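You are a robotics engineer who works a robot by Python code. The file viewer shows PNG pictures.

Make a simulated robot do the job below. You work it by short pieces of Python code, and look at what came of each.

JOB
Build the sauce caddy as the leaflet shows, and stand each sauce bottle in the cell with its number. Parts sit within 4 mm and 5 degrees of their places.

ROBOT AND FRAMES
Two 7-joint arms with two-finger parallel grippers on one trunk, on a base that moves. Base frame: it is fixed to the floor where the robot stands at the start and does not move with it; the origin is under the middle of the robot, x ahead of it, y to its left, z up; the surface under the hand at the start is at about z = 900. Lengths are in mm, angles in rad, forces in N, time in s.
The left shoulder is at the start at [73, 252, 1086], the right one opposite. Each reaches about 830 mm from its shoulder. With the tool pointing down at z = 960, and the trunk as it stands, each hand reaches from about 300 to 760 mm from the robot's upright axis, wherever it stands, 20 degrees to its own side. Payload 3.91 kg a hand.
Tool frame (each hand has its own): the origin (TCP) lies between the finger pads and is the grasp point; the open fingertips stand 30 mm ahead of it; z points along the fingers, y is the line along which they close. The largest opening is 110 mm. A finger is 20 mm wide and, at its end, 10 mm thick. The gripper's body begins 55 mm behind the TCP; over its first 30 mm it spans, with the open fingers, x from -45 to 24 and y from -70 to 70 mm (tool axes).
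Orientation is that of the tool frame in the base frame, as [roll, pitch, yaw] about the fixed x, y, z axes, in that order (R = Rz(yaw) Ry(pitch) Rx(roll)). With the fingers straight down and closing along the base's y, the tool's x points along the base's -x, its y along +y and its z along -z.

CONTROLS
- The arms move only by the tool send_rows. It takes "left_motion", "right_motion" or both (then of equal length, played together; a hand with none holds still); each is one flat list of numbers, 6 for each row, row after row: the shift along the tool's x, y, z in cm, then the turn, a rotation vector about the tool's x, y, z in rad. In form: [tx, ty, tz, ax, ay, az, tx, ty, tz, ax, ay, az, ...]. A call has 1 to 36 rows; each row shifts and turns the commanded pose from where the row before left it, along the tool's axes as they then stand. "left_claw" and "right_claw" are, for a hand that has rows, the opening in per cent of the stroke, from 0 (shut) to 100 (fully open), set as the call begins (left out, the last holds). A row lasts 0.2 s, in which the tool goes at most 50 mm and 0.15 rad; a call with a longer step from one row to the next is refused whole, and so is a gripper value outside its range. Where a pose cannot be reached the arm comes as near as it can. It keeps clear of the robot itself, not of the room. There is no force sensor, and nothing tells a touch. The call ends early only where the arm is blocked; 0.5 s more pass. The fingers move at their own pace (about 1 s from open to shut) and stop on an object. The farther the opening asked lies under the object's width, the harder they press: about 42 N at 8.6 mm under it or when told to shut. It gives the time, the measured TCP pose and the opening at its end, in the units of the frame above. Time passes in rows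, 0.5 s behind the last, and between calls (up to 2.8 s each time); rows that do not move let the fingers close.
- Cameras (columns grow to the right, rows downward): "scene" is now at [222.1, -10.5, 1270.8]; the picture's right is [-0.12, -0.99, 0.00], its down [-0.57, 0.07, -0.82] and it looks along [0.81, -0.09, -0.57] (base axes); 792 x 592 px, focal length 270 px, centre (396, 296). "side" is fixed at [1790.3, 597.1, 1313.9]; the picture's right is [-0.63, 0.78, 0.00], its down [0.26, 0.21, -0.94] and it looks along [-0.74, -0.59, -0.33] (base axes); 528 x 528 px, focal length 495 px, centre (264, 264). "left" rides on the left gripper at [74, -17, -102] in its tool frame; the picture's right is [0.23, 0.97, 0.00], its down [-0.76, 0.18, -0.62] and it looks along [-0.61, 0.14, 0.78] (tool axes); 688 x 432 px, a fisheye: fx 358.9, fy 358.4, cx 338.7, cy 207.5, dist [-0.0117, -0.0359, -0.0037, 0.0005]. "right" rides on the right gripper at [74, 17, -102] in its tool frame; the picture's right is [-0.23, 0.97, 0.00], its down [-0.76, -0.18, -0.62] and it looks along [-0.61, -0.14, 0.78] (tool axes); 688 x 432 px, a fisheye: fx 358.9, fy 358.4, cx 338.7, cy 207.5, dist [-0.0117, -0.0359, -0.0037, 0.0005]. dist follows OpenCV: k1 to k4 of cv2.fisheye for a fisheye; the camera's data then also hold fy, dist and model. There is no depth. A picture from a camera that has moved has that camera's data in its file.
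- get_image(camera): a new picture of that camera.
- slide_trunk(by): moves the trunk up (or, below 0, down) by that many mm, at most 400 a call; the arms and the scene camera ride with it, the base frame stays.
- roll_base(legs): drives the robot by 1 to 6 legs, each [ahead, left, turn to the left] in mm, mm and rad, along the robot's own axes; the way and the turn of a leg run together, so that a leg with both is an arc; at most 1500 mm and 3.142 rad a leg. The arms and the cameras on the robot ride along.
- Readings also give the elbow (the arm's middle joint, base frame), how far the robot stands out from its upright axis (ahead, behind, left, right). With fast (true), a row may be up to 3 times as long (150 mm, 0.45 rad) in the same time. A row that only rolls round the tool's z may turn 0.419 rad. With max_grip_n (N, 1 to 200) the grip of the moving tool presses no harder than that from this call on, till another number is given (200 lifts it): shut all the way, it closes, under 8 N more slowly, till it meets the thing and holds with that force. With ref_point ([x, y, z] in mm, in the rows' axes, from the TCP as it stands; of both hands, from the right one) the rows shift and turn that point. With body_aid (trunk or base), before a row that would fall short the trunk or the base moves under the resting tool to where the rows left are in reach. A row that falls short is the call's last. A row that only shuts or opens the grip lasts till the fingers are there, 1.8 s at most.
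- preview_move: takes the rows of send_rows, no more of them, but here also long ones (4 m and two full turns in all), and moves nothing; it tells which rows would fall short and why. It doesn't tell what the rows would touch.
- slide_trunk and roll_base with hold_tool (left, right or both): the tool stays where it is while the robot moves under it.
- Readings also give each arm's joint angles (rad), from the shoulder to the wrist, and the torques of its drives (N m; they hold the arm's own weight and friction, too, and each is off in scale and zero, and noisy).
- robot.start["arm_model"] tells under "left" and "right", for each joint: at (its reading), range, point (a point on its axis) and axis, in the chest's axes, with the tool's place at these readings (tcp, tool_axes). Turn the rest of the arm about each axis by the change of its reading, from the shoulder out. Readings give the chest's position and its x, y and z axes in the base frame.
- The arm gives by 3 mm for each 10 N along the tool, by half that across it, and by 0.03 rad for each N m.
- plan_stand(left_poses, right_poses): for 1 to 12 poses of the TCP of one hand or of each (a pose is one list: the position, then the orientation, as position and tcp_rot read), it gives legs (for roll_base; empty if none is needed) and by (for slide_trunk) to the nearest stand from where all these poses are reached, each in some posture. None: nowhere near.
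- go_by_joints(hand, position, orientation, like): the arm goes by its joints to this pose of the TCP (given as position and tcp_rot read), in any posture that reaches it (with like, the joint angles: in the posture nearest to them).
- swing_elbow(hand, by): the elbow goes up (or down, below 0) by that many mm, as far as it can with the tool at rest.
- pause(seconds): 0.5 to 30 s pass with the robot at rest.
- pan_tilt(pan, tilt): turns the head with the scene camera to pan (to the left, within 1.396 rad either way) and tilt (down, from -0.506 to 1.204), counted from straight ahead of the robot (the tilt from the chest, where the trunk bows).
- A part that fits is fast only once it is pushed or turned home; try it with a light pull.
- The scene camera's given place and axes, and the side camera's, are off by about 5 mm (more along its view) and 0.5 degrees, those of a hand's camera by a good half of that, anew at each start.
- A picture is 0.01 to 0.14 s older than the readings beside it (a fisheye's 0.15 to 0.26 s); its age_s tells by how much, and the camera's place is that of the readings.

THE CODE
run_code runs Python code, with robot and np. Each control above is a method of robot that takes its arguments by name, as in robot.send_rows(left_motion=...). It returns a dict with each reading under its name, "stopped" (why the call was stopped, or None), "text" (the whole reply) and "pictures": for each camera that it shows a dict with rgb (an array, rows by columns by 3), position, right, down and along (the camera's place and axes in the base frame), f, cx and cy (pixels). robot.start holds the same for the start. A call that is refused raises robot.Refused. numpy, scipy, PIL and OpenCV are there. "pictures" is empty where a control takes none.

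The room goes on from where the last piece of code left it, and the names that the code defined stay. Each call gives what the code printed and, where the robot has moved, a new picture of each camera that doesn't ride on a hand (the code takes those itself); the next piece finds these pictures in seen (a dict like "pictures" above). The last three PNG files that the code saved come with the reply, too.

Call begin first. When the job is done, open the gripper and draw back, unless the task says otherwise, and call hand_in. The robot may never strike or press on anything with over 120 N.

Request:
begin()

```text
The code runs in /workdir/runs/start0.
time_s: 0.0
left_position: [345.2, 121.0, 1180.6]
left_tcp_rot: [-3.139, 0.001, -3.14]
left_width: 109.8
left_joint angles: [2.532, 0.513, -1.107, 1.925, -0.929, 2.011, -1.487]
left_joint torques: [13.94, -0.18, 7.05, -4.67, -0.03, -0.05, 0.01]
left_elbow: [345.5, 394.5, 1221.3]
right_position: [388.7, -189.0, 1111.8]
right_tcp_rot: [-3.141, -0.001, 3.14]
right_width: 109.8
right_joint angles: [2.337, 0.735, -1.121, 2.035, -1.11, 2.011, -1.696]
right_joint torques: [13.71, -0.81, 6.9, -3.67, 0.17, 0.01, -0.01]
right_elbow: [325.1, -455.9, 1159.0]
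trunk travel left (down, up): [-350.0, 164.0]
robot x, y, heading: [-0.2, -2.8, 0.002]
stands out: [437.0, 306.0, 464.0, 529.0]
chest position: [56.1, -0.7, 1096.4]
chest axes: [[0.8595, 0.0, -0.5112], [0.0, 1.0, 0.0], [0.5112, 0.0, 0.8595]]
head pan, tilt: [-0.115, 0.613]
at 0 s; pictures: scene, side
```

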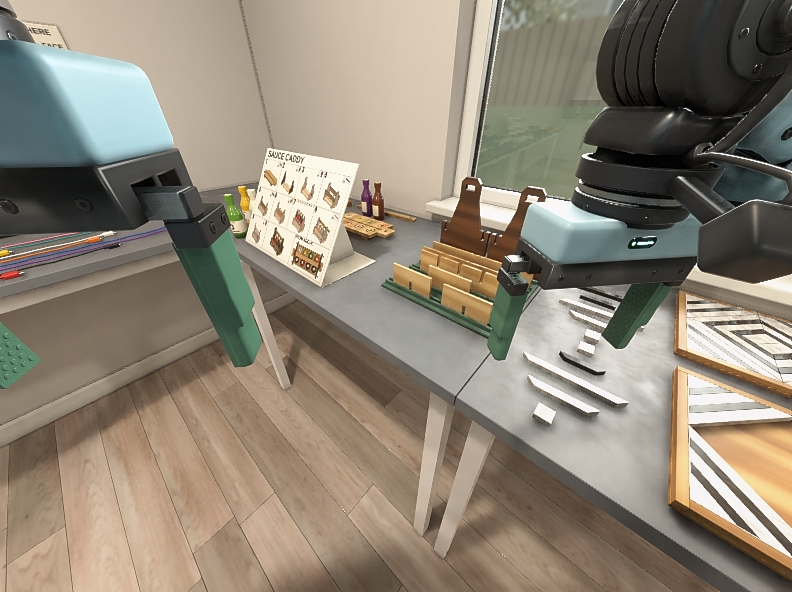

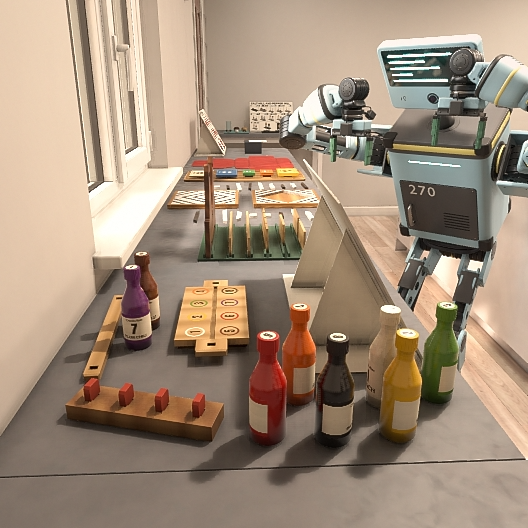

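```python
import json, os
from PIL import Image
print(os.getcwd())
for k,v in robot.start.items():
    if k not in('pictures','text'): print(k, v)
for c,p in robot.start['pictures'].items():
    print(c,{k:v for k,v in p.items() if k!='rgb'})
def save(p,name,scale=1,crop=None):
    im=Image.fromarray(p['rgb'] if isinstance(p,dict) else p)
    if crop: im=im.crop(crop)
    if scale!=1: im=im.resize((int(im.width*scale),int(im.height*scale)),Image.LANCZOS)
    im.save(name)
r=robot.get_image(camera='left'); print(r['text']); save(r['pictures']['left'],'l.png')
r=robot.get_image(camera='right'); save(r['pictures']['right'],'r.png')
save(robot.start['pictures']['scene'],'s.png',4,(220,130,560,350))
```

```text
/workdir/runs/start0
stopped None
time_s 0.0
left_position [345.2, 121.0, 1180.6]
left_tcp_rot [-3.139, 0.001, -3.14]
left_width 109.8
left_joint angles [2.532, 0.513, -1.107, 1.925, -0.929, 2.011, -1.487]
left_joint torques [13.94, -0.18, 7.05, -4.67, -0.03, -0.05, 0.01]
left_elbow [345.5, 394.5, 1221.3]
right_position [388.7, -189.0, 1111.8]
right_tcp_rot [-3.141, -0.001, 3.14]
right_width 109.8
right_joint angles [2.337, 0.735, -1.121, 2.035, -1.11, 2.011, -1.696]
right_joint torques [13.71, -0.81, 6.9, -3.67, 0.17, 0.01, -0.01]
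right_elbow [325.1, -455.9, 1159.0]
trunk travel left (down, up) [-350.0, 164.0]
robot x, y, heading [-0.2, -2.8, 0.002]
stands out [437.0, 306.0, 464.0, 529.0]
chest position [56.1, -0.7, 1096.4]
chest axes [[0.8595, 0.0, -0.5112], [0.0, 1.0, 0.0], [0.5112, 0.0, 0.8595]]
head pan, tilt [-0.115, 0.613]
arm_model {'left': {'at': [2.53265, 0.51243, -1.10706, 1.92545, -0.92852, 2.00992, -1.4872], 'range': [[-1.15192, 2.96706], [-0.40143, 2.56563], [-2.56563, 2.56563], [0.03491, 2.51327], [-2.86234, 2.86234], [-2.00713, 2.00713], [-3.00197, 3.00197]], 'point': [[20.0, 182.0, 0.0], [20.0, 252.0, 0.0], [69.8, 301.0, 71.4], [182.4, 391.8, 256.4], [167.5, 308.9, 315.2], [108.6, 120.6, 384.0], [136.7, 120.5, 336.7]], 'axis': [[0.0, -1.0, 0.0], [-0.8202, 0.0, 0.572], [-0.4985, -0.4903, -0.7149], [0.8591, -0.3898, -0.3317], [0.2819, 0.9012, -0.3291], [0.8567, -0.0821, 0.5092], [-0.5108, 0.0019, 0.8597]], 'slides': [False, False, False, False, False, False, False], 'tcp': [205.7, 120.2, 220.6], 'tool_axes': [[-0.8597, -0.0014, -0.5108], [-0.0002, 1.0, -0.0023], [0.5108, -0.0019, -0.8597]]}, 'right': {'at': [2.33769, 0.73496, -1.12137, 2.0354, -1.10933, 2.00992, -1.69576], 'range': [[-1.15192, 2.96706], [-0.40143, 2.56563], [-2.56563, 2.56563], [0.03491, 2.51327], [-2.86234, 2.86234], [-2.00713, 2.00713], [-3.00197, 3.00197]], 'point': [[20.0, -182.0, 0.0], [20.0, -252.0, 0.0], [73.3, -318.9, 51.4], [201.8, -455.1, 193.3], [206.1, -375.9, 258.6], [181.0, -188.3, 347.1], [209.1, -188.3, 299.8]], 'axis': [[0.0, -1.0, 0.0], [0.6939, 0.0, -0.72], [0.5342, -0.6705, 0.5148], [-0.8348, -0.3223, 0.4464], [-0.1201, 0.8978, 0.4237], [-0.8528, 0.1252, -0.507], [0.5111, 0.0004, -0.8595]], 'slides': [False, False, False, False, False, False, False], 'tcp': [278.1, -188.2, 183.8], 'tool_axes': [[-0.8595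, 0.0005, -0.5111], [0.0003, 1.0, 0.0006], [0.5111, 0.0004, -0.8595]]}}
scene {'position': array([ 222.1,  -10.5, 1270.8]), 'right': array([-0.1154, -0.9933,  0.    ]), 'down': array([-0.5712,  0.0663, -0.8181]), 'along': array([ 0.8127, -0.0944, -0.575 ]), 'f': 269.6, 'cx': 396.0, 'cy': 296.0, 'age_s': 0.037}
right {'position': array([ 314.5, -170.6, 1215.5]), 'right': array([ 2.286e-01,  9.735e-01, -6.000e-04]), 'down': array([ 0.761 , -0.1783,  0.6238]), 'along': array([ 0.6071, -0.1431, -0.7816]), 'f': 358.9, 'cx': 338.7, 'cy': 207.5, 'fy': 358.4, 'dist': array([-0.0117, -0.0359, -0.0037,  0.0005]), 'model': 'fisheye', 'age_s': 0.196}
left {'position': array([ 271. ,  103.7, 1283.2]), 'right': array([-0.2281,  0.9736, -0.0011]), 'down': array([0.7614, 0.179 , 0.623 ]), 'along': array([ 0.6069,  0.1412, -0.7822]), 'f': 358.9, 'cx': 338.7, 'cy': 207.5, 'fy': 358.4, 'dist': array([-0.0117, -0.0359, -0.0037,  0.0005]), 'model': 'fisheye', 'age_s': 0.178}
side {'position': array([1790.3,  597.1, 1313.9]), 'right': array([-0.6253,  0.7804,  0.    ]), 'down': array([ 0.2608,  0.209 , -0.9425]), 'along': array([-0.7355, -0.5893, -0.3343]), 'f': 495.2, 'cx': 264.0, 'cy': 264.0, 'age_s': 0.04}
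taken
at 0 s; pictures: l.png, r.png, s.png
```

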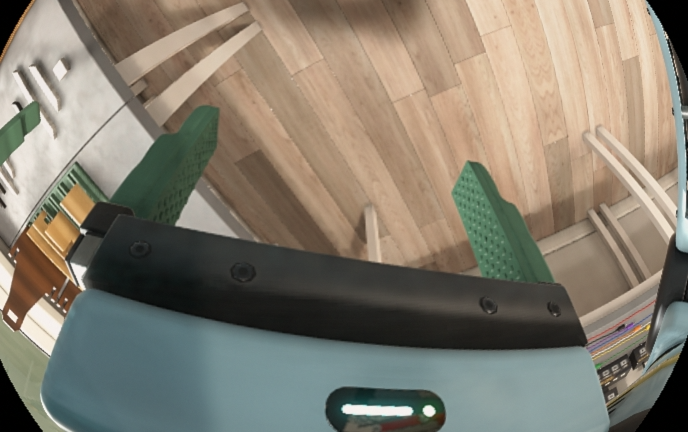

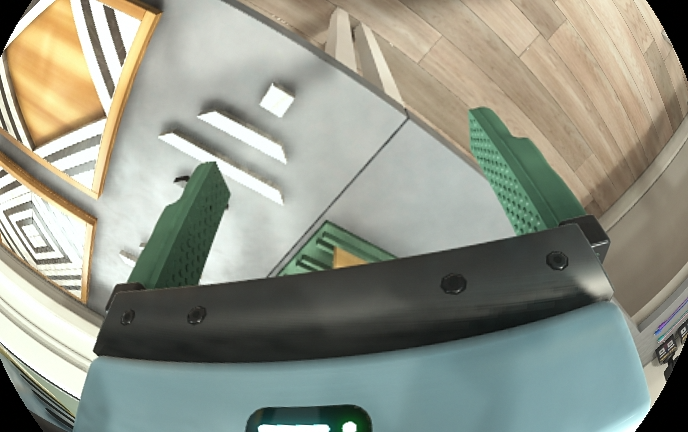

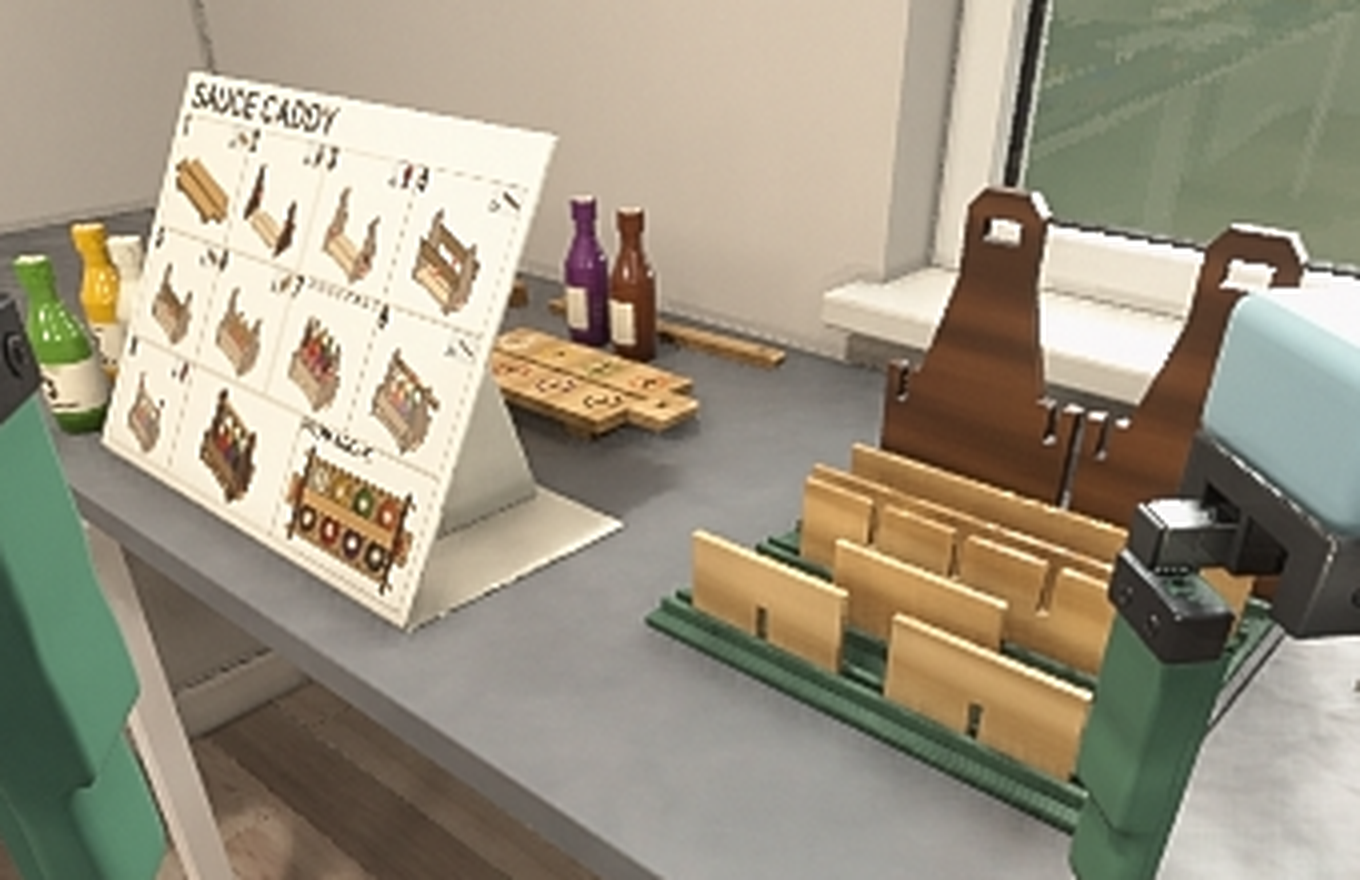

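```python
import cv2
from scipy.spatial.transform import Rotation as Rot
np.set_printoptions(precision=2,suppress=True,linewidth=150)
def ray(p,u,v):
    if p.get('model')=='fisheye':
        K=np.array([[p['f'],0,p['cx']],[0,p['fy'],p['cy']],[0,0,1]])
        x=(u-p['cx'])/p['f']; y=(v-p['cy'])/p['fy']
        td=np.hypot(x,y); k=p['dist']; t=td
        for i in range(20):
            f=t*(1+k[0]*t**2+k[1]*t**4+k[2]*t**6+k[3]*t**8)-td
            df=1+3*k[0]*t**2+5*k[1]*t**4+7*k[2]*t**6+9*k[3]*t**8
            t-=f/df
        if td<1e-9: d=np.array([0,0,1.])
        else: d=np.array([np.sin(t)*x/td,np.sin(t)*y/td,np.cos(t)])
    else:
        d=np.array([(u-p['cx'])/p['f'],(v-p['cy'])/p['f'],1.])
    w=d[0]*np.array(p['right'])+d[1]*np.array(p['down'])+d[2]*np.array(p['along'])
    return np.array(p['position'],float),w/np.linalg.norm(w)
def onz(p,u,v,z=900):
    o,d=ray(p,u,v); return o+d*(z-o[2])/d[2]
def proj(p,X):
    X=np.atleast_2d(np.array(X,float))-np.array(p['position'])
    c=np.stack([X@np.array(p['right']),X@np.array(p['down']),X@np.array(p['along'])],1)
    if p.get('model')=='fisheye':
        r=np.hypot(c[:,0],c[:,1]); t=np.arctan2(r,c[:,2]); k=p['dist']
        td=t*(1+k[0]*t**2+k[1]*t**4+k[2]*t**6+k[3]*t**8)
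        s=td/np.maximum(r,1e-9)
        out=np.stack([p['cx']+p['f']*c[:,0]*s,p['cy']+p['fy']*c[:,1]*s],1)
    else:
        out=np.stack([p['cx']+p['f']*c[:,0]/c[:,2],p['cy']+p['f']*c[:,1]/c[:,2]],1)
    return out if len(out)>1 else out[0]
def tri(obs):
    A=np.zeros((3,3));b=np.zeros(3);rs=[]
    for p,u,v in obs:
        o,d=ray(p,u,v);M=np.eye(3)-np.outer(d,d);A+=M;b+=M@o;rs.append((o,M))
    X=np.linalg.solve(A,b)
    return X,[round(float(np.linalg.norm(M@(X-o))),1) for o,M in rs]
S=robot.start['pictures']['scene'];D=robot.start['pictures']['side']
for n,uv in dict(edge1=(455,402),edge2=(240,253),edge3=(600,510),leafR=(322,287),leafL=(246,241),leafback=(375,261),rack=(382,285),rackR=(490,338),purple=(367,216),brown=(378,220),base=(390,236)).items():
    print(n,onz(S,*uv))
for n,uv in dict(edgeA=(520,460),edgeB=(400,300),back=(10,430),purple=(135,345),base=(212,352),red=(267,438),green=(436,398),pegs=(70,415),pegs2=(212,440),rack=(198,262)).items():
    print(n,onz(D,*uv))
save(D,'d.png',3,(40,140,480,470))
```

```text
edge1 [ 454.86 -128.65  900.  ]
edge2 [1031.72  381.38  900.  ]
edge3 [ 304.47 -250.77  900.  ]
leafR [806.67 108.68 900.  ]
leafL [1124.73  393.58  900.  ]
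leafback [930.68 -30.78 900.  ]
rack [798.54 -41.67 900.  ]
rackR [ 582.89 -237.69  900.  ]
purple [1332.14  -18.57  900.  ]
brown [1278.82  -60.86  900.  ]
base [1111.41  -92.65  900.  ]
edgeA [1231.17  536.75  900.  ]
edgeB [877.59 227.42 900.  ]
back [1581.94   11.79  900.  ]
purple [1341.25  -45.54  900.  ]
base [1276.01   74.06  900.  ]
red [1387.48  279.19  900.  ]
green [1170.78  413.32  900.  ]
pegs [1516.67   43.65  900.  ]
pegs2 [1433.38  227.92  900.  ]
rack [ 972.23 -272.24  900.  ]
at 0 s; pictures: d.png
```

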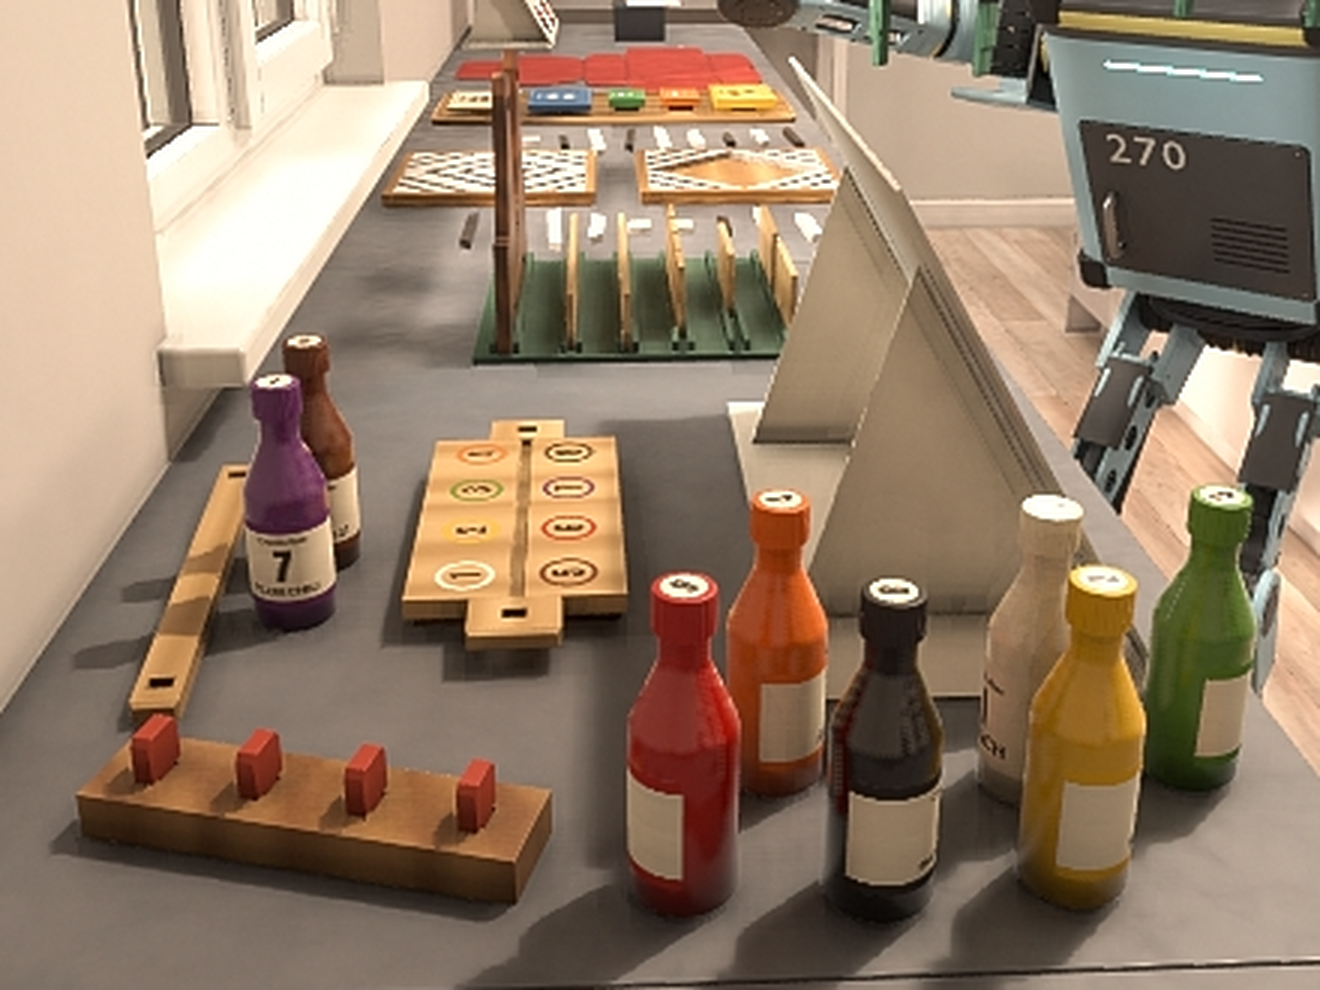

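```python
pics={}
for nm,(a,b) in dict(a=(0.9,0.8),b=(-1.0,0.8),c=(0.2,1.2)).items():
    r=robot.pan_tilt(pan=a,tilt=b); 
    pics[nm]=r['pictures']['scene'] if 'scene' in r['pictures'] else robot.get_image(camera='scene')['pictures']['scene']
    save(pics[nm],nm+'.png')
print(r['text'])
```

```text
time_s: 6.5
left_position: [345.2, 121.0, 1180.6]
left_tcp_rot: [-3.139, 0.001, -3.14]
left_width: 109.8
left_joint angles: [2.532, 0.513, -1.107, 1.925, -0.929, 2.011, -1.487]
left_joint torques: [14.14, 0.0, 7.11, -4.63, -0.03, -0.02, 0.01]
left_elbow: [345.5, 394.5, 1221.3]
right_position: [388.7, -189.0, 1111.8]
right_tcp_rot: [-3.141, -0.001, 3.14]
right_width: 109.8
right_joint angles: [2.337, 0.735, -1.121, 2.035, -1.11, 2.011, -1.696]
right_joint torques: [13.85, -1.06, 7.06, -3.92, 0.15, 0.01, -0.03]
right_elbow: [325.1, -455.9, 1159.0]
trunk travel left (down, up): [-350.0, 164.0]
robot x, y, heading: [-0.2, -2.8, 0.002]
stands out: [437.0, 306.0, 464.0, 529.0]
chest position: [56.1, -0.7, 1096.4]
chest axes: [[0.8595, 0.0, -0.5112], [0.0, 1.0, 0.0], [0.5112, 0.0, 0.8595]]
head pan, tilt: [-0.738, 0.887]
cut short: leg 1
at 7 s; pictures: scene, side, a.png, b.png, c.png
```

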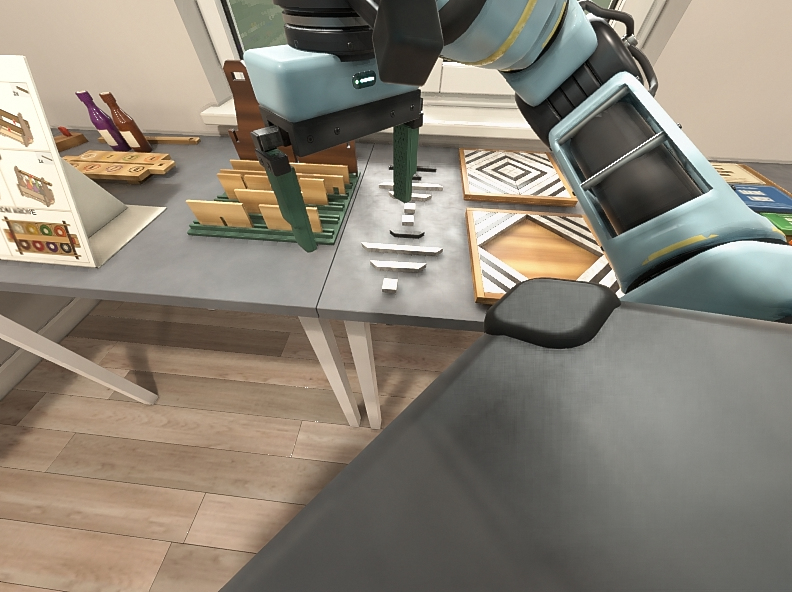

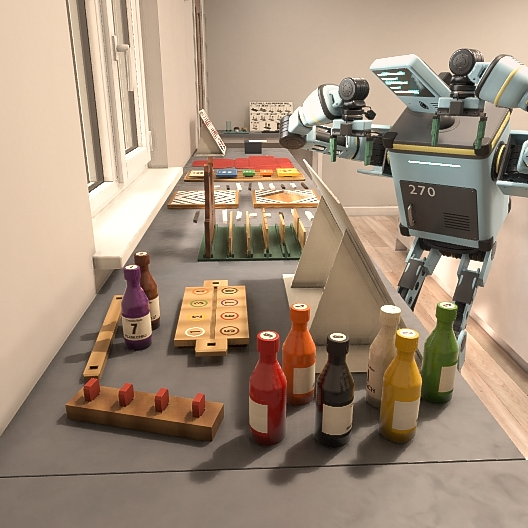

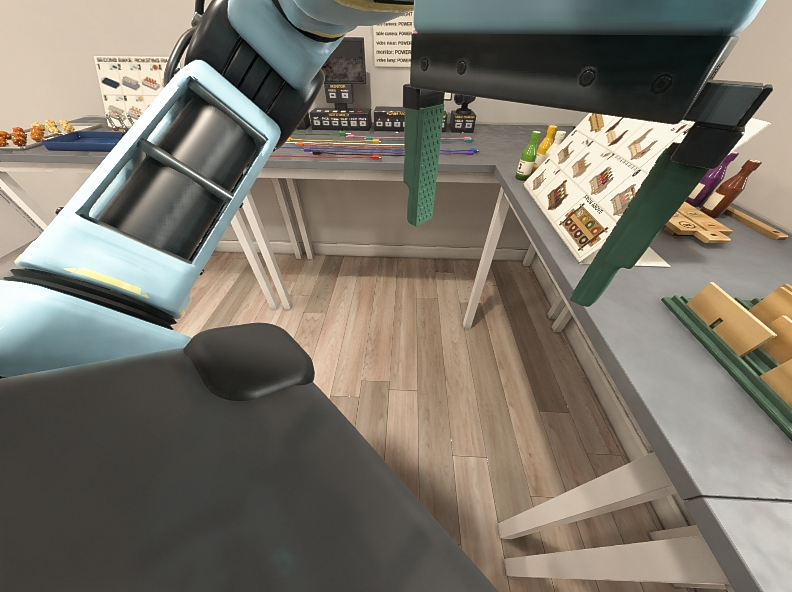

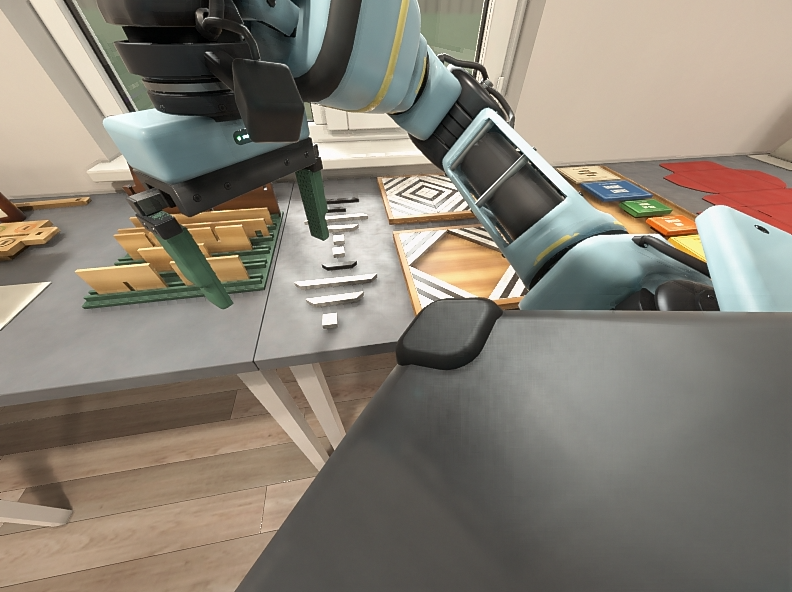

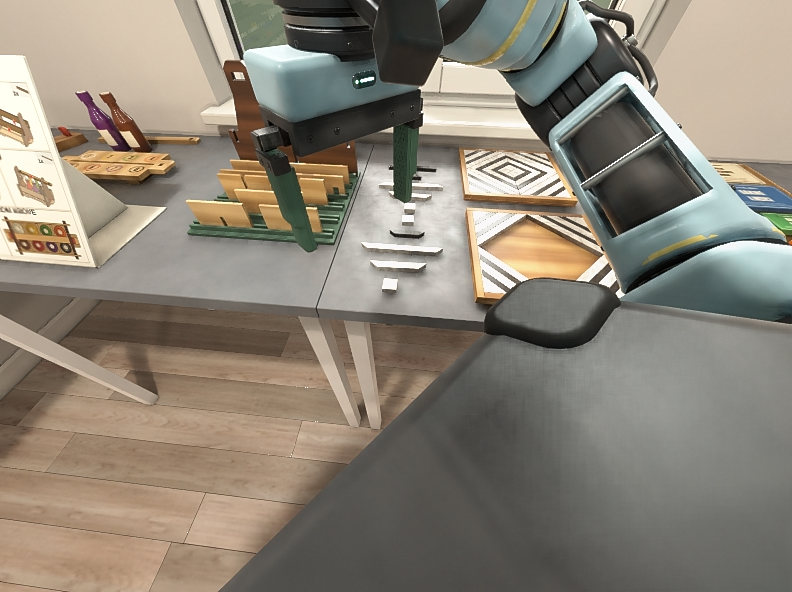

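```python
TH=-0.855
def Rz(a): return Rot.from_euler('z',a).as_matrix()
def b2t(X): return np.array(X,float)@Rz(TH)
def t2b(X): return np.array(X,float)@Rz(TH).T
X,e=tri([(S,360,164),(D,304,159)]);print(b2t(X),e)
X,e=tri([(S,365,180),(D,132,267)]);print('purple top',b2t(X),e)
X,e=tri([(S,377,183),(D,142,253)]);print('brown top',b2t(X),e)
X,e=tri([(S,227,195),(D,447,305)]);print('green top',b2t(X),e)
X,e=tri([(S,242,186),(D,407,333)]);print('yellow top',b2t(X),e)
A=pics['a'];C=pics['c']
for uv in [(495,168),(280,170),(690,498),(575,290),(100,163)]: print(uv,b2t(onz(A,*uv)))
for uv in [(468,326),(505,535),(510,570),(280,307)]: print('floor',uv,b2t(onz(A,*uv,0)))
for uv in [(0,283),(318,307),(485,321),(374,145),(97,267)]: print(uv,b2t(onz(C,*uv)))
for uv in [(152,402),(355,424)]: print('floor',uv,b2t(onz(C,*uv,0)))
for uv in [(520,460),(0,476),(10,430),(100,290),(430,340)]: print('side',uv,b2t(onz(D,*uv)))
```

```text
[ 593.62  669.79 1167.9 ] [3.3, 3.3]
purple top [ 900.   1000.36 1042.59] [6.2, 6.2]
brown top [ 897.43  931.1  1042.62] [6.6, 6.6]
green top [ 449.37 1146.78 1040.95] [5.4, 5.4]
yellow top [ 530.19 1229.23 1042.52] [5.1, 5.1]
(495, 168) [ 375.82 1235.94  900.  ]
(280, 170) [-401.18 1165.78  900.  ]
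(690, 498) [391.64 258.22 900.  ]
(575, 290) [401.61 584.79 900.  ]
(100, 163) [-1109.65  1192.54   900.  ]
floor (468, 326) [ 444.46 1233.3     0.  ]
floor (505, 535) [455.71 295.22   0.  ]
floor (510, 570) [452.84 209.04   0.  ]
floor (280, 307) [-734.37 1313.08    0.  ]
(0, 283) [394.92 826.05 900.  ]
(318, 307) [408.67 263.73 900.  ]
(485, 321) [412.5   -0.82 900.  ]
(374, 145) [1030.89  278.19  900.  ]
(97, 267) [450.22 691.1  900.  ]
floor (152, 402) [ 432.32 1250.8     0.  ]
floor (355, 424) [448.46 319.63   0.  ]
side (520, 460) [ 402.9  1281.23  900.  ]
side (0, 476) [1005.03 1282.6   900.  ]
side (10, 430) [1029.2  1201.42  900.  ]
side (100, 290) [1040.96  731.67  900.  ]
side (430, 340) [403.78 984.9  900.  ]
at 7 s; pictures: none, as the robot has not moved
```

```python
r=robot.pan_tilt(pan=-0.1,tilt=0.6)
print(r['head pan, tilt'],r['stopped'])
r=robot.roll_base(legs=[[0,0,-0.857],[-60,0,0],[0,800,0]])
print(r['text'])
```

```text
[-0.738, 0.887] None
time_s: 17.6
left_position: [874.9, 369.0, 1179.5]
left_tcp_rot: [-3.14, 0.003, 2.272]
left_width: 109.8
left_joint angles: [2.532, 0.513, -1.107, 1.925, -0.929, 2.011, -1.487]
left_joint torques: [14.15, -0.27, 6.94, -4.71, -0.06, -0.03, -0.01]
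left_elbow: [1081.4, 547.3, 1223.7]
right_position: [665.9, 135.7, 1112.2]
right_tcp_rot: [3.141, 0.0, 2.272]
right_width: 109.8
right_joint angles: [2.337, 0.735, -1.122, 2.035, -1.11, 2.011, -1.696]
right_joint torques: [13.66, -0.73, 7.11, -3.48, 0.15, -0.09, -0.07]
right_elbow: [425.6, 11.2, 1157.8]
trunk travel left (down, up): [-350.0, 164.0]
robot x, y, heading: [558.8, 558.9, -0.871]
stands out: [437.0, 306.0, 464.0, 530.0]
chest position: [597.4, 511.3, 1096.2]
chest axes: [[0.5545, -0.6567, -0.5112], [0.7642, 0.645, 0.0005], [0.3294, -0.3909, 0.8595]]
head pan, tilt: [-0.738, 0.887]
at 18 s; pictures: scene, side
```

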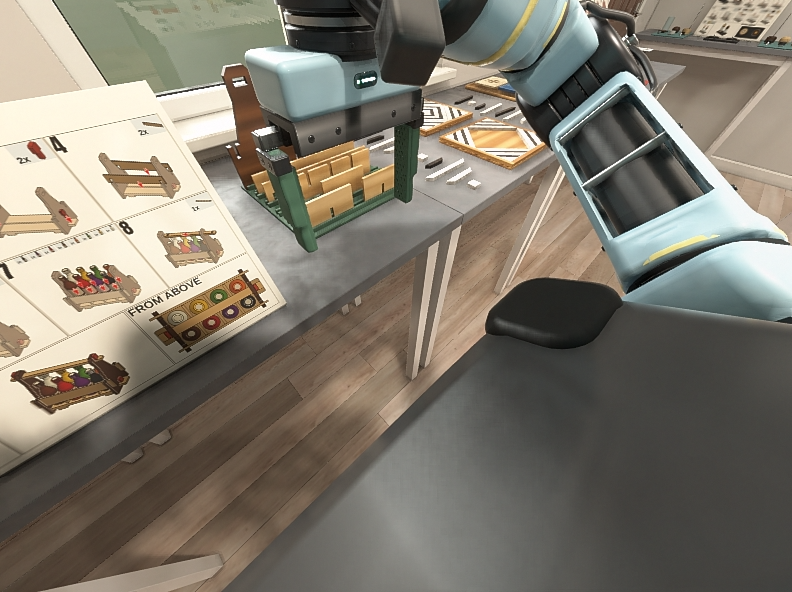

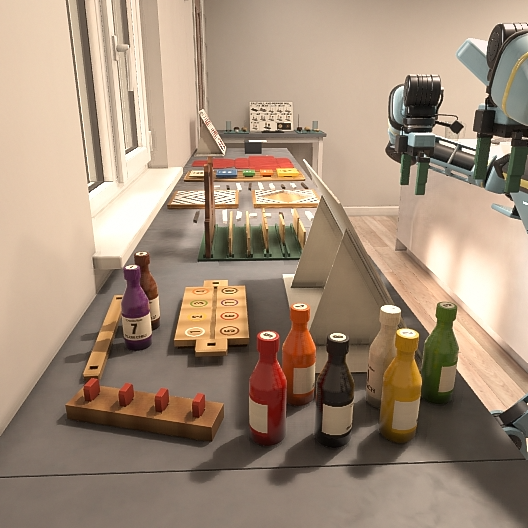

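```python
from scipy.spatial.transform import Slerp
RT=Rz(TH)
ST={}
def upd(r):
    global ST
    if 'left_position' in r: ST=r
    return r
upd(r)
def pose(h,r=None):
    r=r or ST
    return b2t(r[h+'_position']), RT.T@Rot.from_euler('xyz',r[h+'_tcp_rot']).as_matrix()
def tp(p):
    q=dict(p)
    for k in('position','right','down','along'): q[k]=b2t(p[k])
    return q
def cam(c):
    return tp(robot.get_image(camera=c)['pictures'][c])
R0=np.diag([-1.,1,-1])
def Rd(yaw=0,tilt=0,roll=0):
    # fingers down; yaw about z (deg); tilt>0: fingers lean toward tool -x (away from the camera side); roll about tool x
    return Rz(np.radians(yaw))@R0@Rot.from_euler('y',-np.radians(tilt)).as_matrix()@Rot.from_euler('x',np.radians(roll)).as_matrix()
def mkrows(P0,R0_,wps,step=35,astep=0.12):
    rows=[];P,R=np.array(P0,float),R0_
    for w in wps:
        P1=np.array(w[0],float);R1=R if w[1] is None else w[1]
        st=w[2] if len(w)>2 else step
        rv=Rot.from_matrix(R.T@R1).as_rotvec()
        n=max(1,int(np.ceil(max(np.linalg.norm(P1-P)/st,np.linalg.norm(rv)/astep)-1e-6)))
        d=(P1-P)/n
        for i in range(n):
            rows.append(list(R.T@d/10)+list(rv/n))
            R=R@Rot.from_rotvec(rv/n).as_matrix()
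        P=P1
    return rows
def rep(h):
    P,R=pose(h)
    e=Rot.from_matrix(R@R0.T).as_euler('xyz',degrees=True)
    print(h,'P',P.round(1),'rot(xyz vs down)',e.round(1),'w',ST[h+'_width'],'q',ST[h+'_joint angles'],'elb',b2t(ST[h+'_elbow']).round(0))
def base():
    x,y,a=ST['robot x, y, heading']; print('base',b2t([x,y,0])[:2].round(1),'hd',round(a-TH,3),'trunk',ST['trunk travel left (down, up)'],'chest',b2t(ST['chest position']).round(0),'head',ST['head pan, tilt'],'t',ST['time_s'])
def send(h,rows,claw=None,**kw):
    for i in range(0,len(rows),36):
        a={h+'_motion':[float(x) for rw in rows[i:i+36] for x in rw]}
        if claw is not None: a[h+'_claw']=float(claw)
        r=upd(robot.send_rows(**a,**kw))
        ex=[l for l in r['text'].split('\n') if not l.startswith(('time_s','left_','right_','trunk t','robot x','stands','chest','head p'))]
        if r['stopped'] or ex: print('!!',r['stopped'],ex)
        if r['stopped']: break
    return r
def path(h,wps,claw=None,step=35,astep=0.12,quiet=False,**kw):
    P,R=pose(h)
    r=send(h,mkrows(P,R,wps,step,astep),claw,**kw)
    if not quiet: rep(h)
    return r
def move(h,P,R=None,**kw): return path(h,[(P,R)],**kw)
def prev(h,wps,**kw):
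    P,R=pose(h)
    rows=mkrows(P,R,wps,kw.get('step',50),kw.get('astep',0.15))
    if len(rows)>36: rows=mkrows(P,R,wps,100,0.3)
    print(robot.preview_move(**{h+'_motion':[float(x) for rw in rows for x in rw]})['text'])
rep('left');rep('right');base()
move('left',[310,1080,1180],Rd(0))
move('right',[320,520,1120],Rd(0))
r=upd(robot.pan_tilt(pan=0.15,tilt=0.45));print(r['text'][-200:])
```

```text
left P [ 295.7  902.3 1179.5] rot(xyz vs down) [-0.1 -0.2 -0.8] w 109.8 q [2.532, 0.513, -1.107, 1.925, -0.929, 2.011, -1.487] elb [ 297. 1175. 1224.]
right P [ 334.6  591.5 1112.2] rot(xyz vs down) [ 0.   0.  -0.8] w 109.8 q [2.337, 0.735, -1.122, 2.035, -1.11, 2.011, -1.696] elb [ 271.  328. 1158.]
base [-55.  788.4] hd -0.016 trunk [-350.0, 164.0] chest [   6.  786. 1096.] head [-0.738, 0.887] t 17.6
!! None ["left joints allow a turn about the tool's z of: [0.873, -5.061]"]
left P [ 309.8 1080.6 1180.8] rot(xyz vs down) [-0.3  0.6  0.1] w 109.8 q [2.887, 1.047, -1.566, 1.969, -0.89, 2.014, -2.042] elb [ 167. 1313. 1224.]
!! None ["right joints allow a turn about the tool's z of: [5.061, -1.047]"]
right P [ 319.1  522.8 1119. ] rot(xyz vs down) [0.3 0.1 0.3] w 109.8 q [2.438, 0.972, -1.196, 2.084, -1.047, 2.012, -1.89] elb [ 211.  273. 1164.]

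stands out: [421.0, 306.0, 592.0, 584.0]
chest position: [597.6, 512.6, 1096.1]
chest axes: [[0.554, -0.6563, -0.5122], [0.7642, 0.645, 0.0], [0.3304, -0.3914, 0.8589]]
head pan, tilt: [0.148, 0.449]
at 22 s; pictures: scene, side
```

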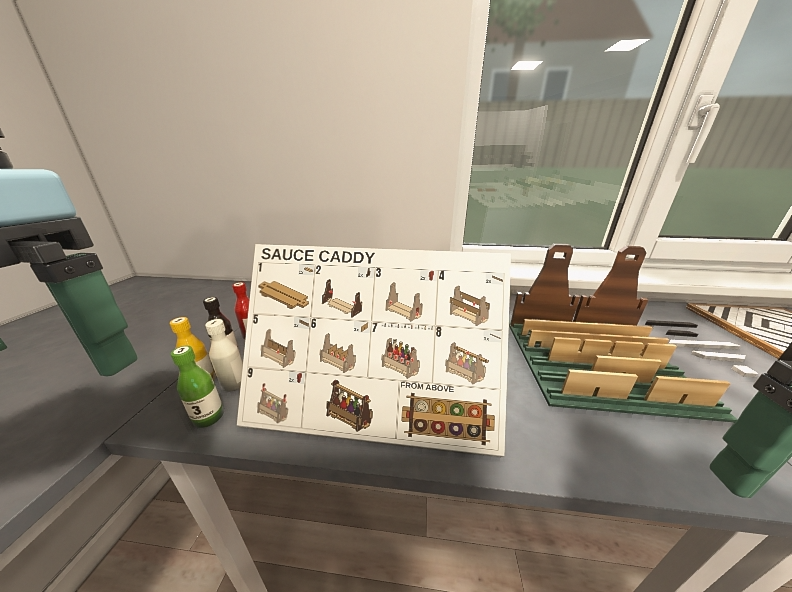

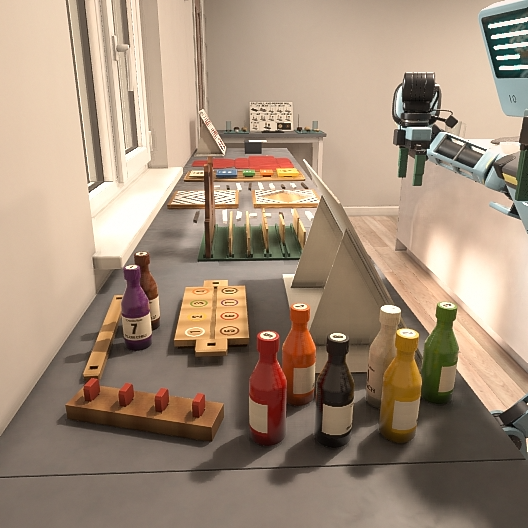

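```python
S1=tp(seen['scene'])
save(S1,'s.png',5,(230,235,520,465))
# leaflet geometry
for uv in [(237,425),(505,456)]: print(onz(S1,*uv,902))
Dt=tp(D)
print(tri([(S1,510,253),(Dt,304,159),(tp(S),360,164)]))
print(tri([(S1,255,244),(tp(S),267,148)]))
```

```text
[ 444.81 1098.48  902.  ]
[448.92 674.24 902.  ]
(array([ 596.48,  677.18, 1166.86]), [2.6, 5.1, 3.4])
(array([ 583.17, 1091.39, 1166.9 ]), [1.0, 1.0])
at 22 s; pictures: s.png
```

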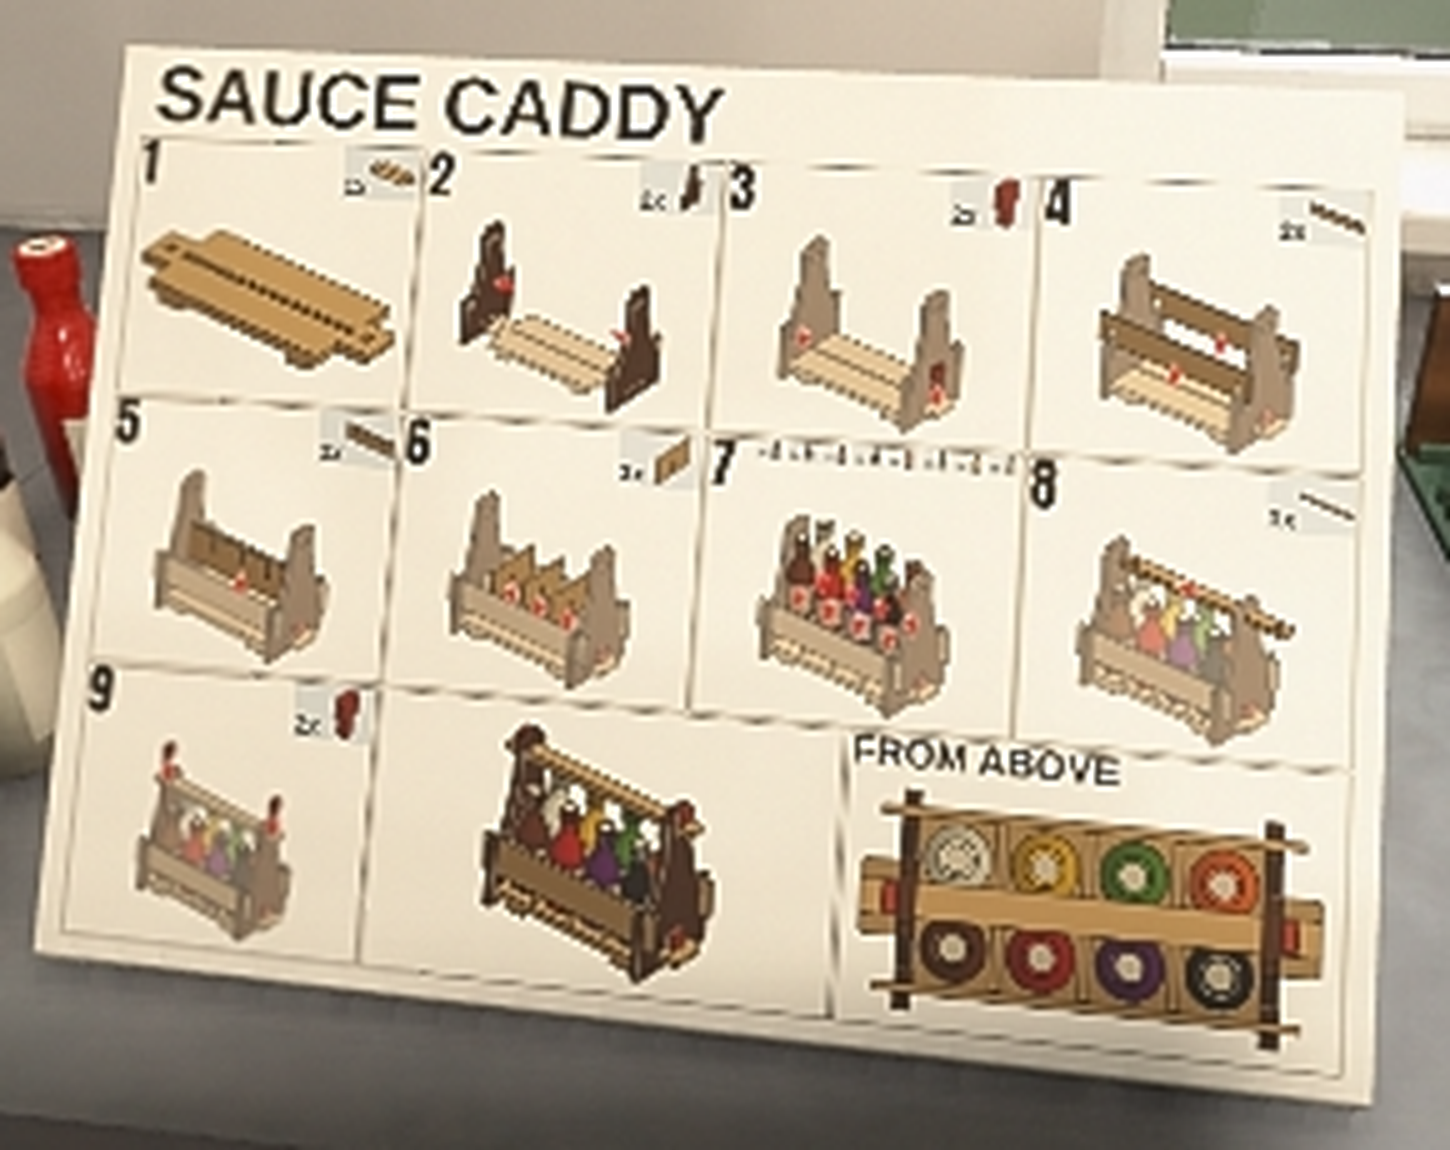

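```python
def send(h,rows,claw=None,**kw):
    for i in range(0,len(rows),36):
        a={h+'_motion':[float(x) for rw in rows[i:i+36] for x in rw]}
        if claw is not None: a[h+'_claw']=float(claw)
        r=upd(robot.send_rows(**a,**kw))
        ex=[l for l in r['text'].split('\n') if not l.startswith(('time_s','left_','right_','trunk t','robot x','stands','chest','head p','left joints allow','right joints allow'))]
        if r['stopped'] or ex: print('!!',r['stopped'],ex)
        if r['stopped']: break
    return r
CAMO={'left':np.array([74,-17,-102.]),'right':np.array([74,17,-102.])}
def rectify(p,O,U,V,w,h,s):
    # image of plane O + U*i/s + V*j/s
    ii,jj=np.meshgrid(np.arange(int(w*s))/s,np.arange(int(h*s))/s)
    X=np.array(O,float)+ii[...,None]*np.array(U,float)+jj[...,None]*np.array(V,float)
    uv=proj(p,X.reshape(-1,3)).reshape(*ii.shape,2).astype(np.float32)
    return cv2.remap(p['rgb'],uv[...,0],uv[...,1],cv2.INTER_CUBIC)
LU=np.array([0.472,0,0.882]);LN=np.array([-0.882,0,0.472]);LO=np.array([447,0,900.])
def leafpose(h,y,s,d=195):
    R=Rd(0,37); c=LO+LU*s+LN*d+np.array([0,y,0]); return c-R@CAMO[h],R
def leafimg(p,y,s,w=260,h=170,sc=5):
    return rectify(p,LO+LU*(s+h/2)+np.array([0,y+w/2,0]),[0,-1,0],-LU,w,h,sc)
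P,R=leafpose('right',770,205);print(P)
prev('right',[([380,680,1140],R),(P,R)])
path('right',[([380,680,1140],R),(P,R)])
L1=cam('right');save(L1,'r.png');save(leafimg(L1,770,205),'r1.png')
```

```text
[ 492.25  753.   1135.92]
every row is in reach
right P [ 495.8  752.5 1136.1] rot(xyz vs down) [ -0.4 -36.8  -0.3] w 109.8 q [2.552, 0.304, -1.489, 1.691, -1.758, 1.614, -1.775] elb [ 312.  461. 1225.]
at 24 s; pictures: scene, side, r.png, r1.png
```

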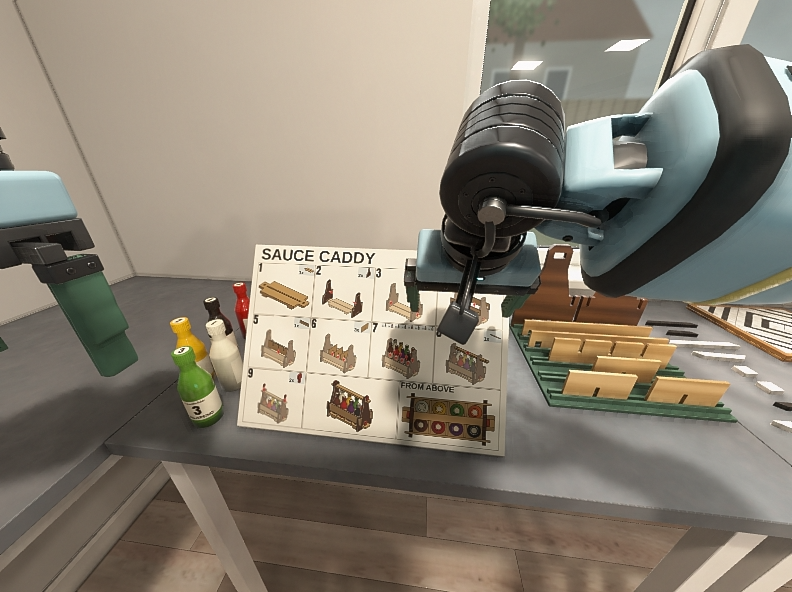

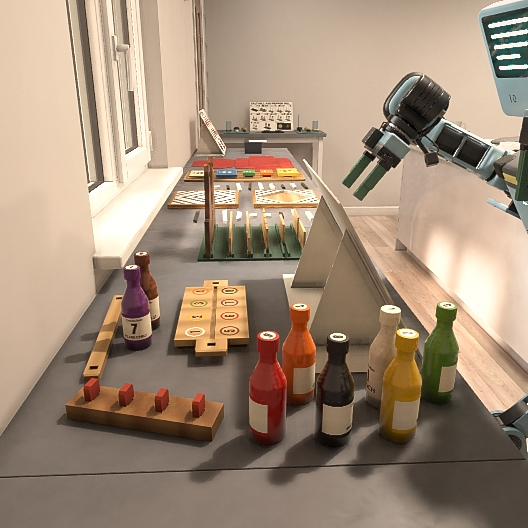

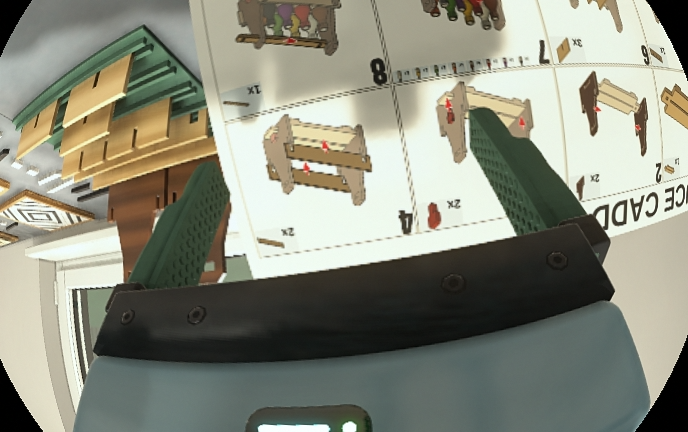

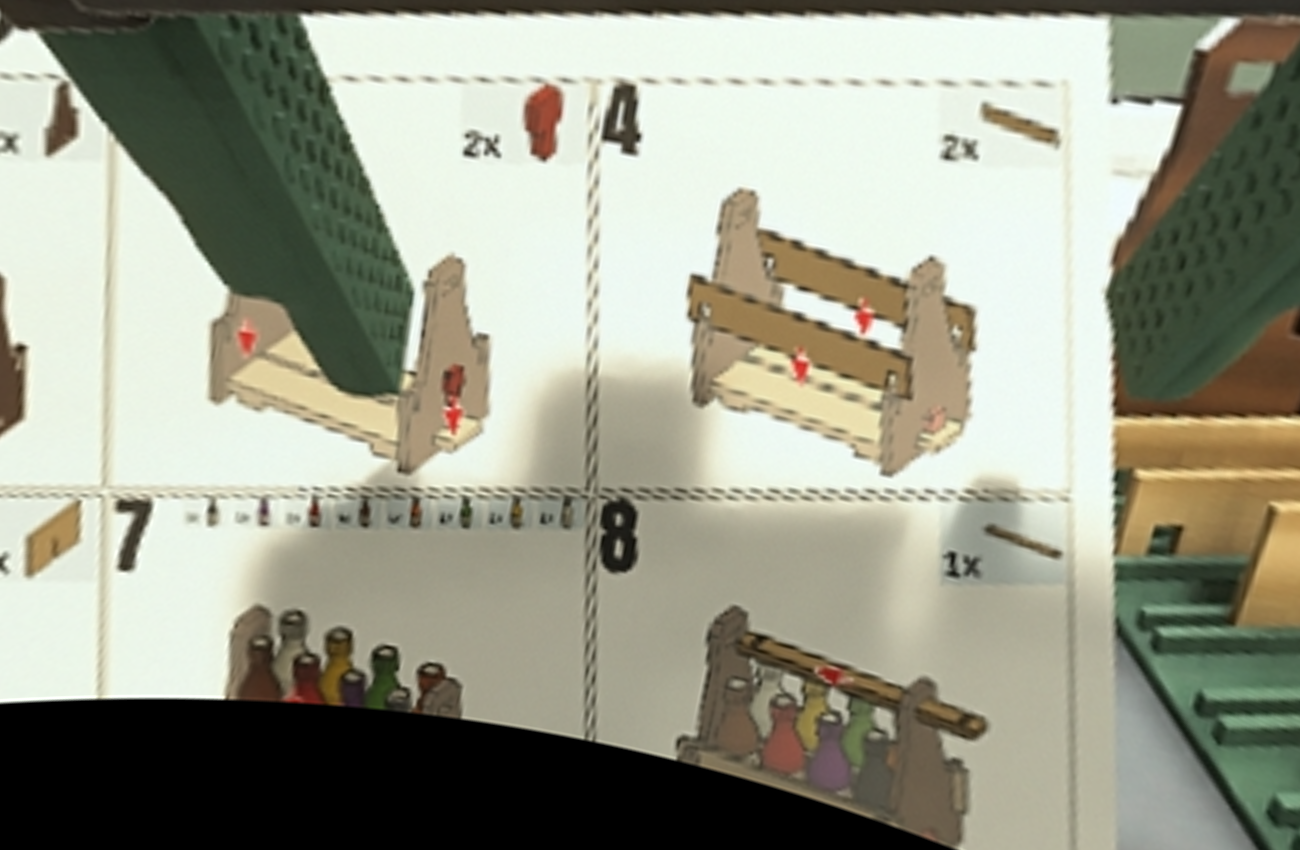

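```python
LL={}
for nm,(y,s) in dict(a=(790,125),b=(790,55),c=(920,55)).items():
    P,R=leafpose('right',y,s,185); move('right',P,R)
    LL[nm]=cam('right'); save(leafimg(LL[nm],y,s+15,w=240,h=130,sc=6),nm+'.png')
```

```text
right P [ 461.6  774.  1060.7] rot(xyz vs down) [ -0.3 -37.    0.3] w 109.8 q [2.478, 0.284, -1.567, 1.885, -1.847, 1.574, -1.557] elb [ 324.  464. 1202.]
right P [428.7 770.3 998. ] rot(xyz vs down) [  0.5 -37.2  -0.1] w 109.8 q [2.395, 0.295, -1.641, 2.053, -1.962, 1.566, -1.382] elb [ 335.  463. 1175.]
right P [433.1 903.5 997.3] rot(xyz vs down) [ -0.2 -36.8  -0.1] w 109.8 q [2.379, -0.11, -1.623, 1.641, -1.939, 1.583, -1.393] elb [ 334.  594. 1176.]
at 27 s; pictures: scene, side, a.png, b.png, c.png
```

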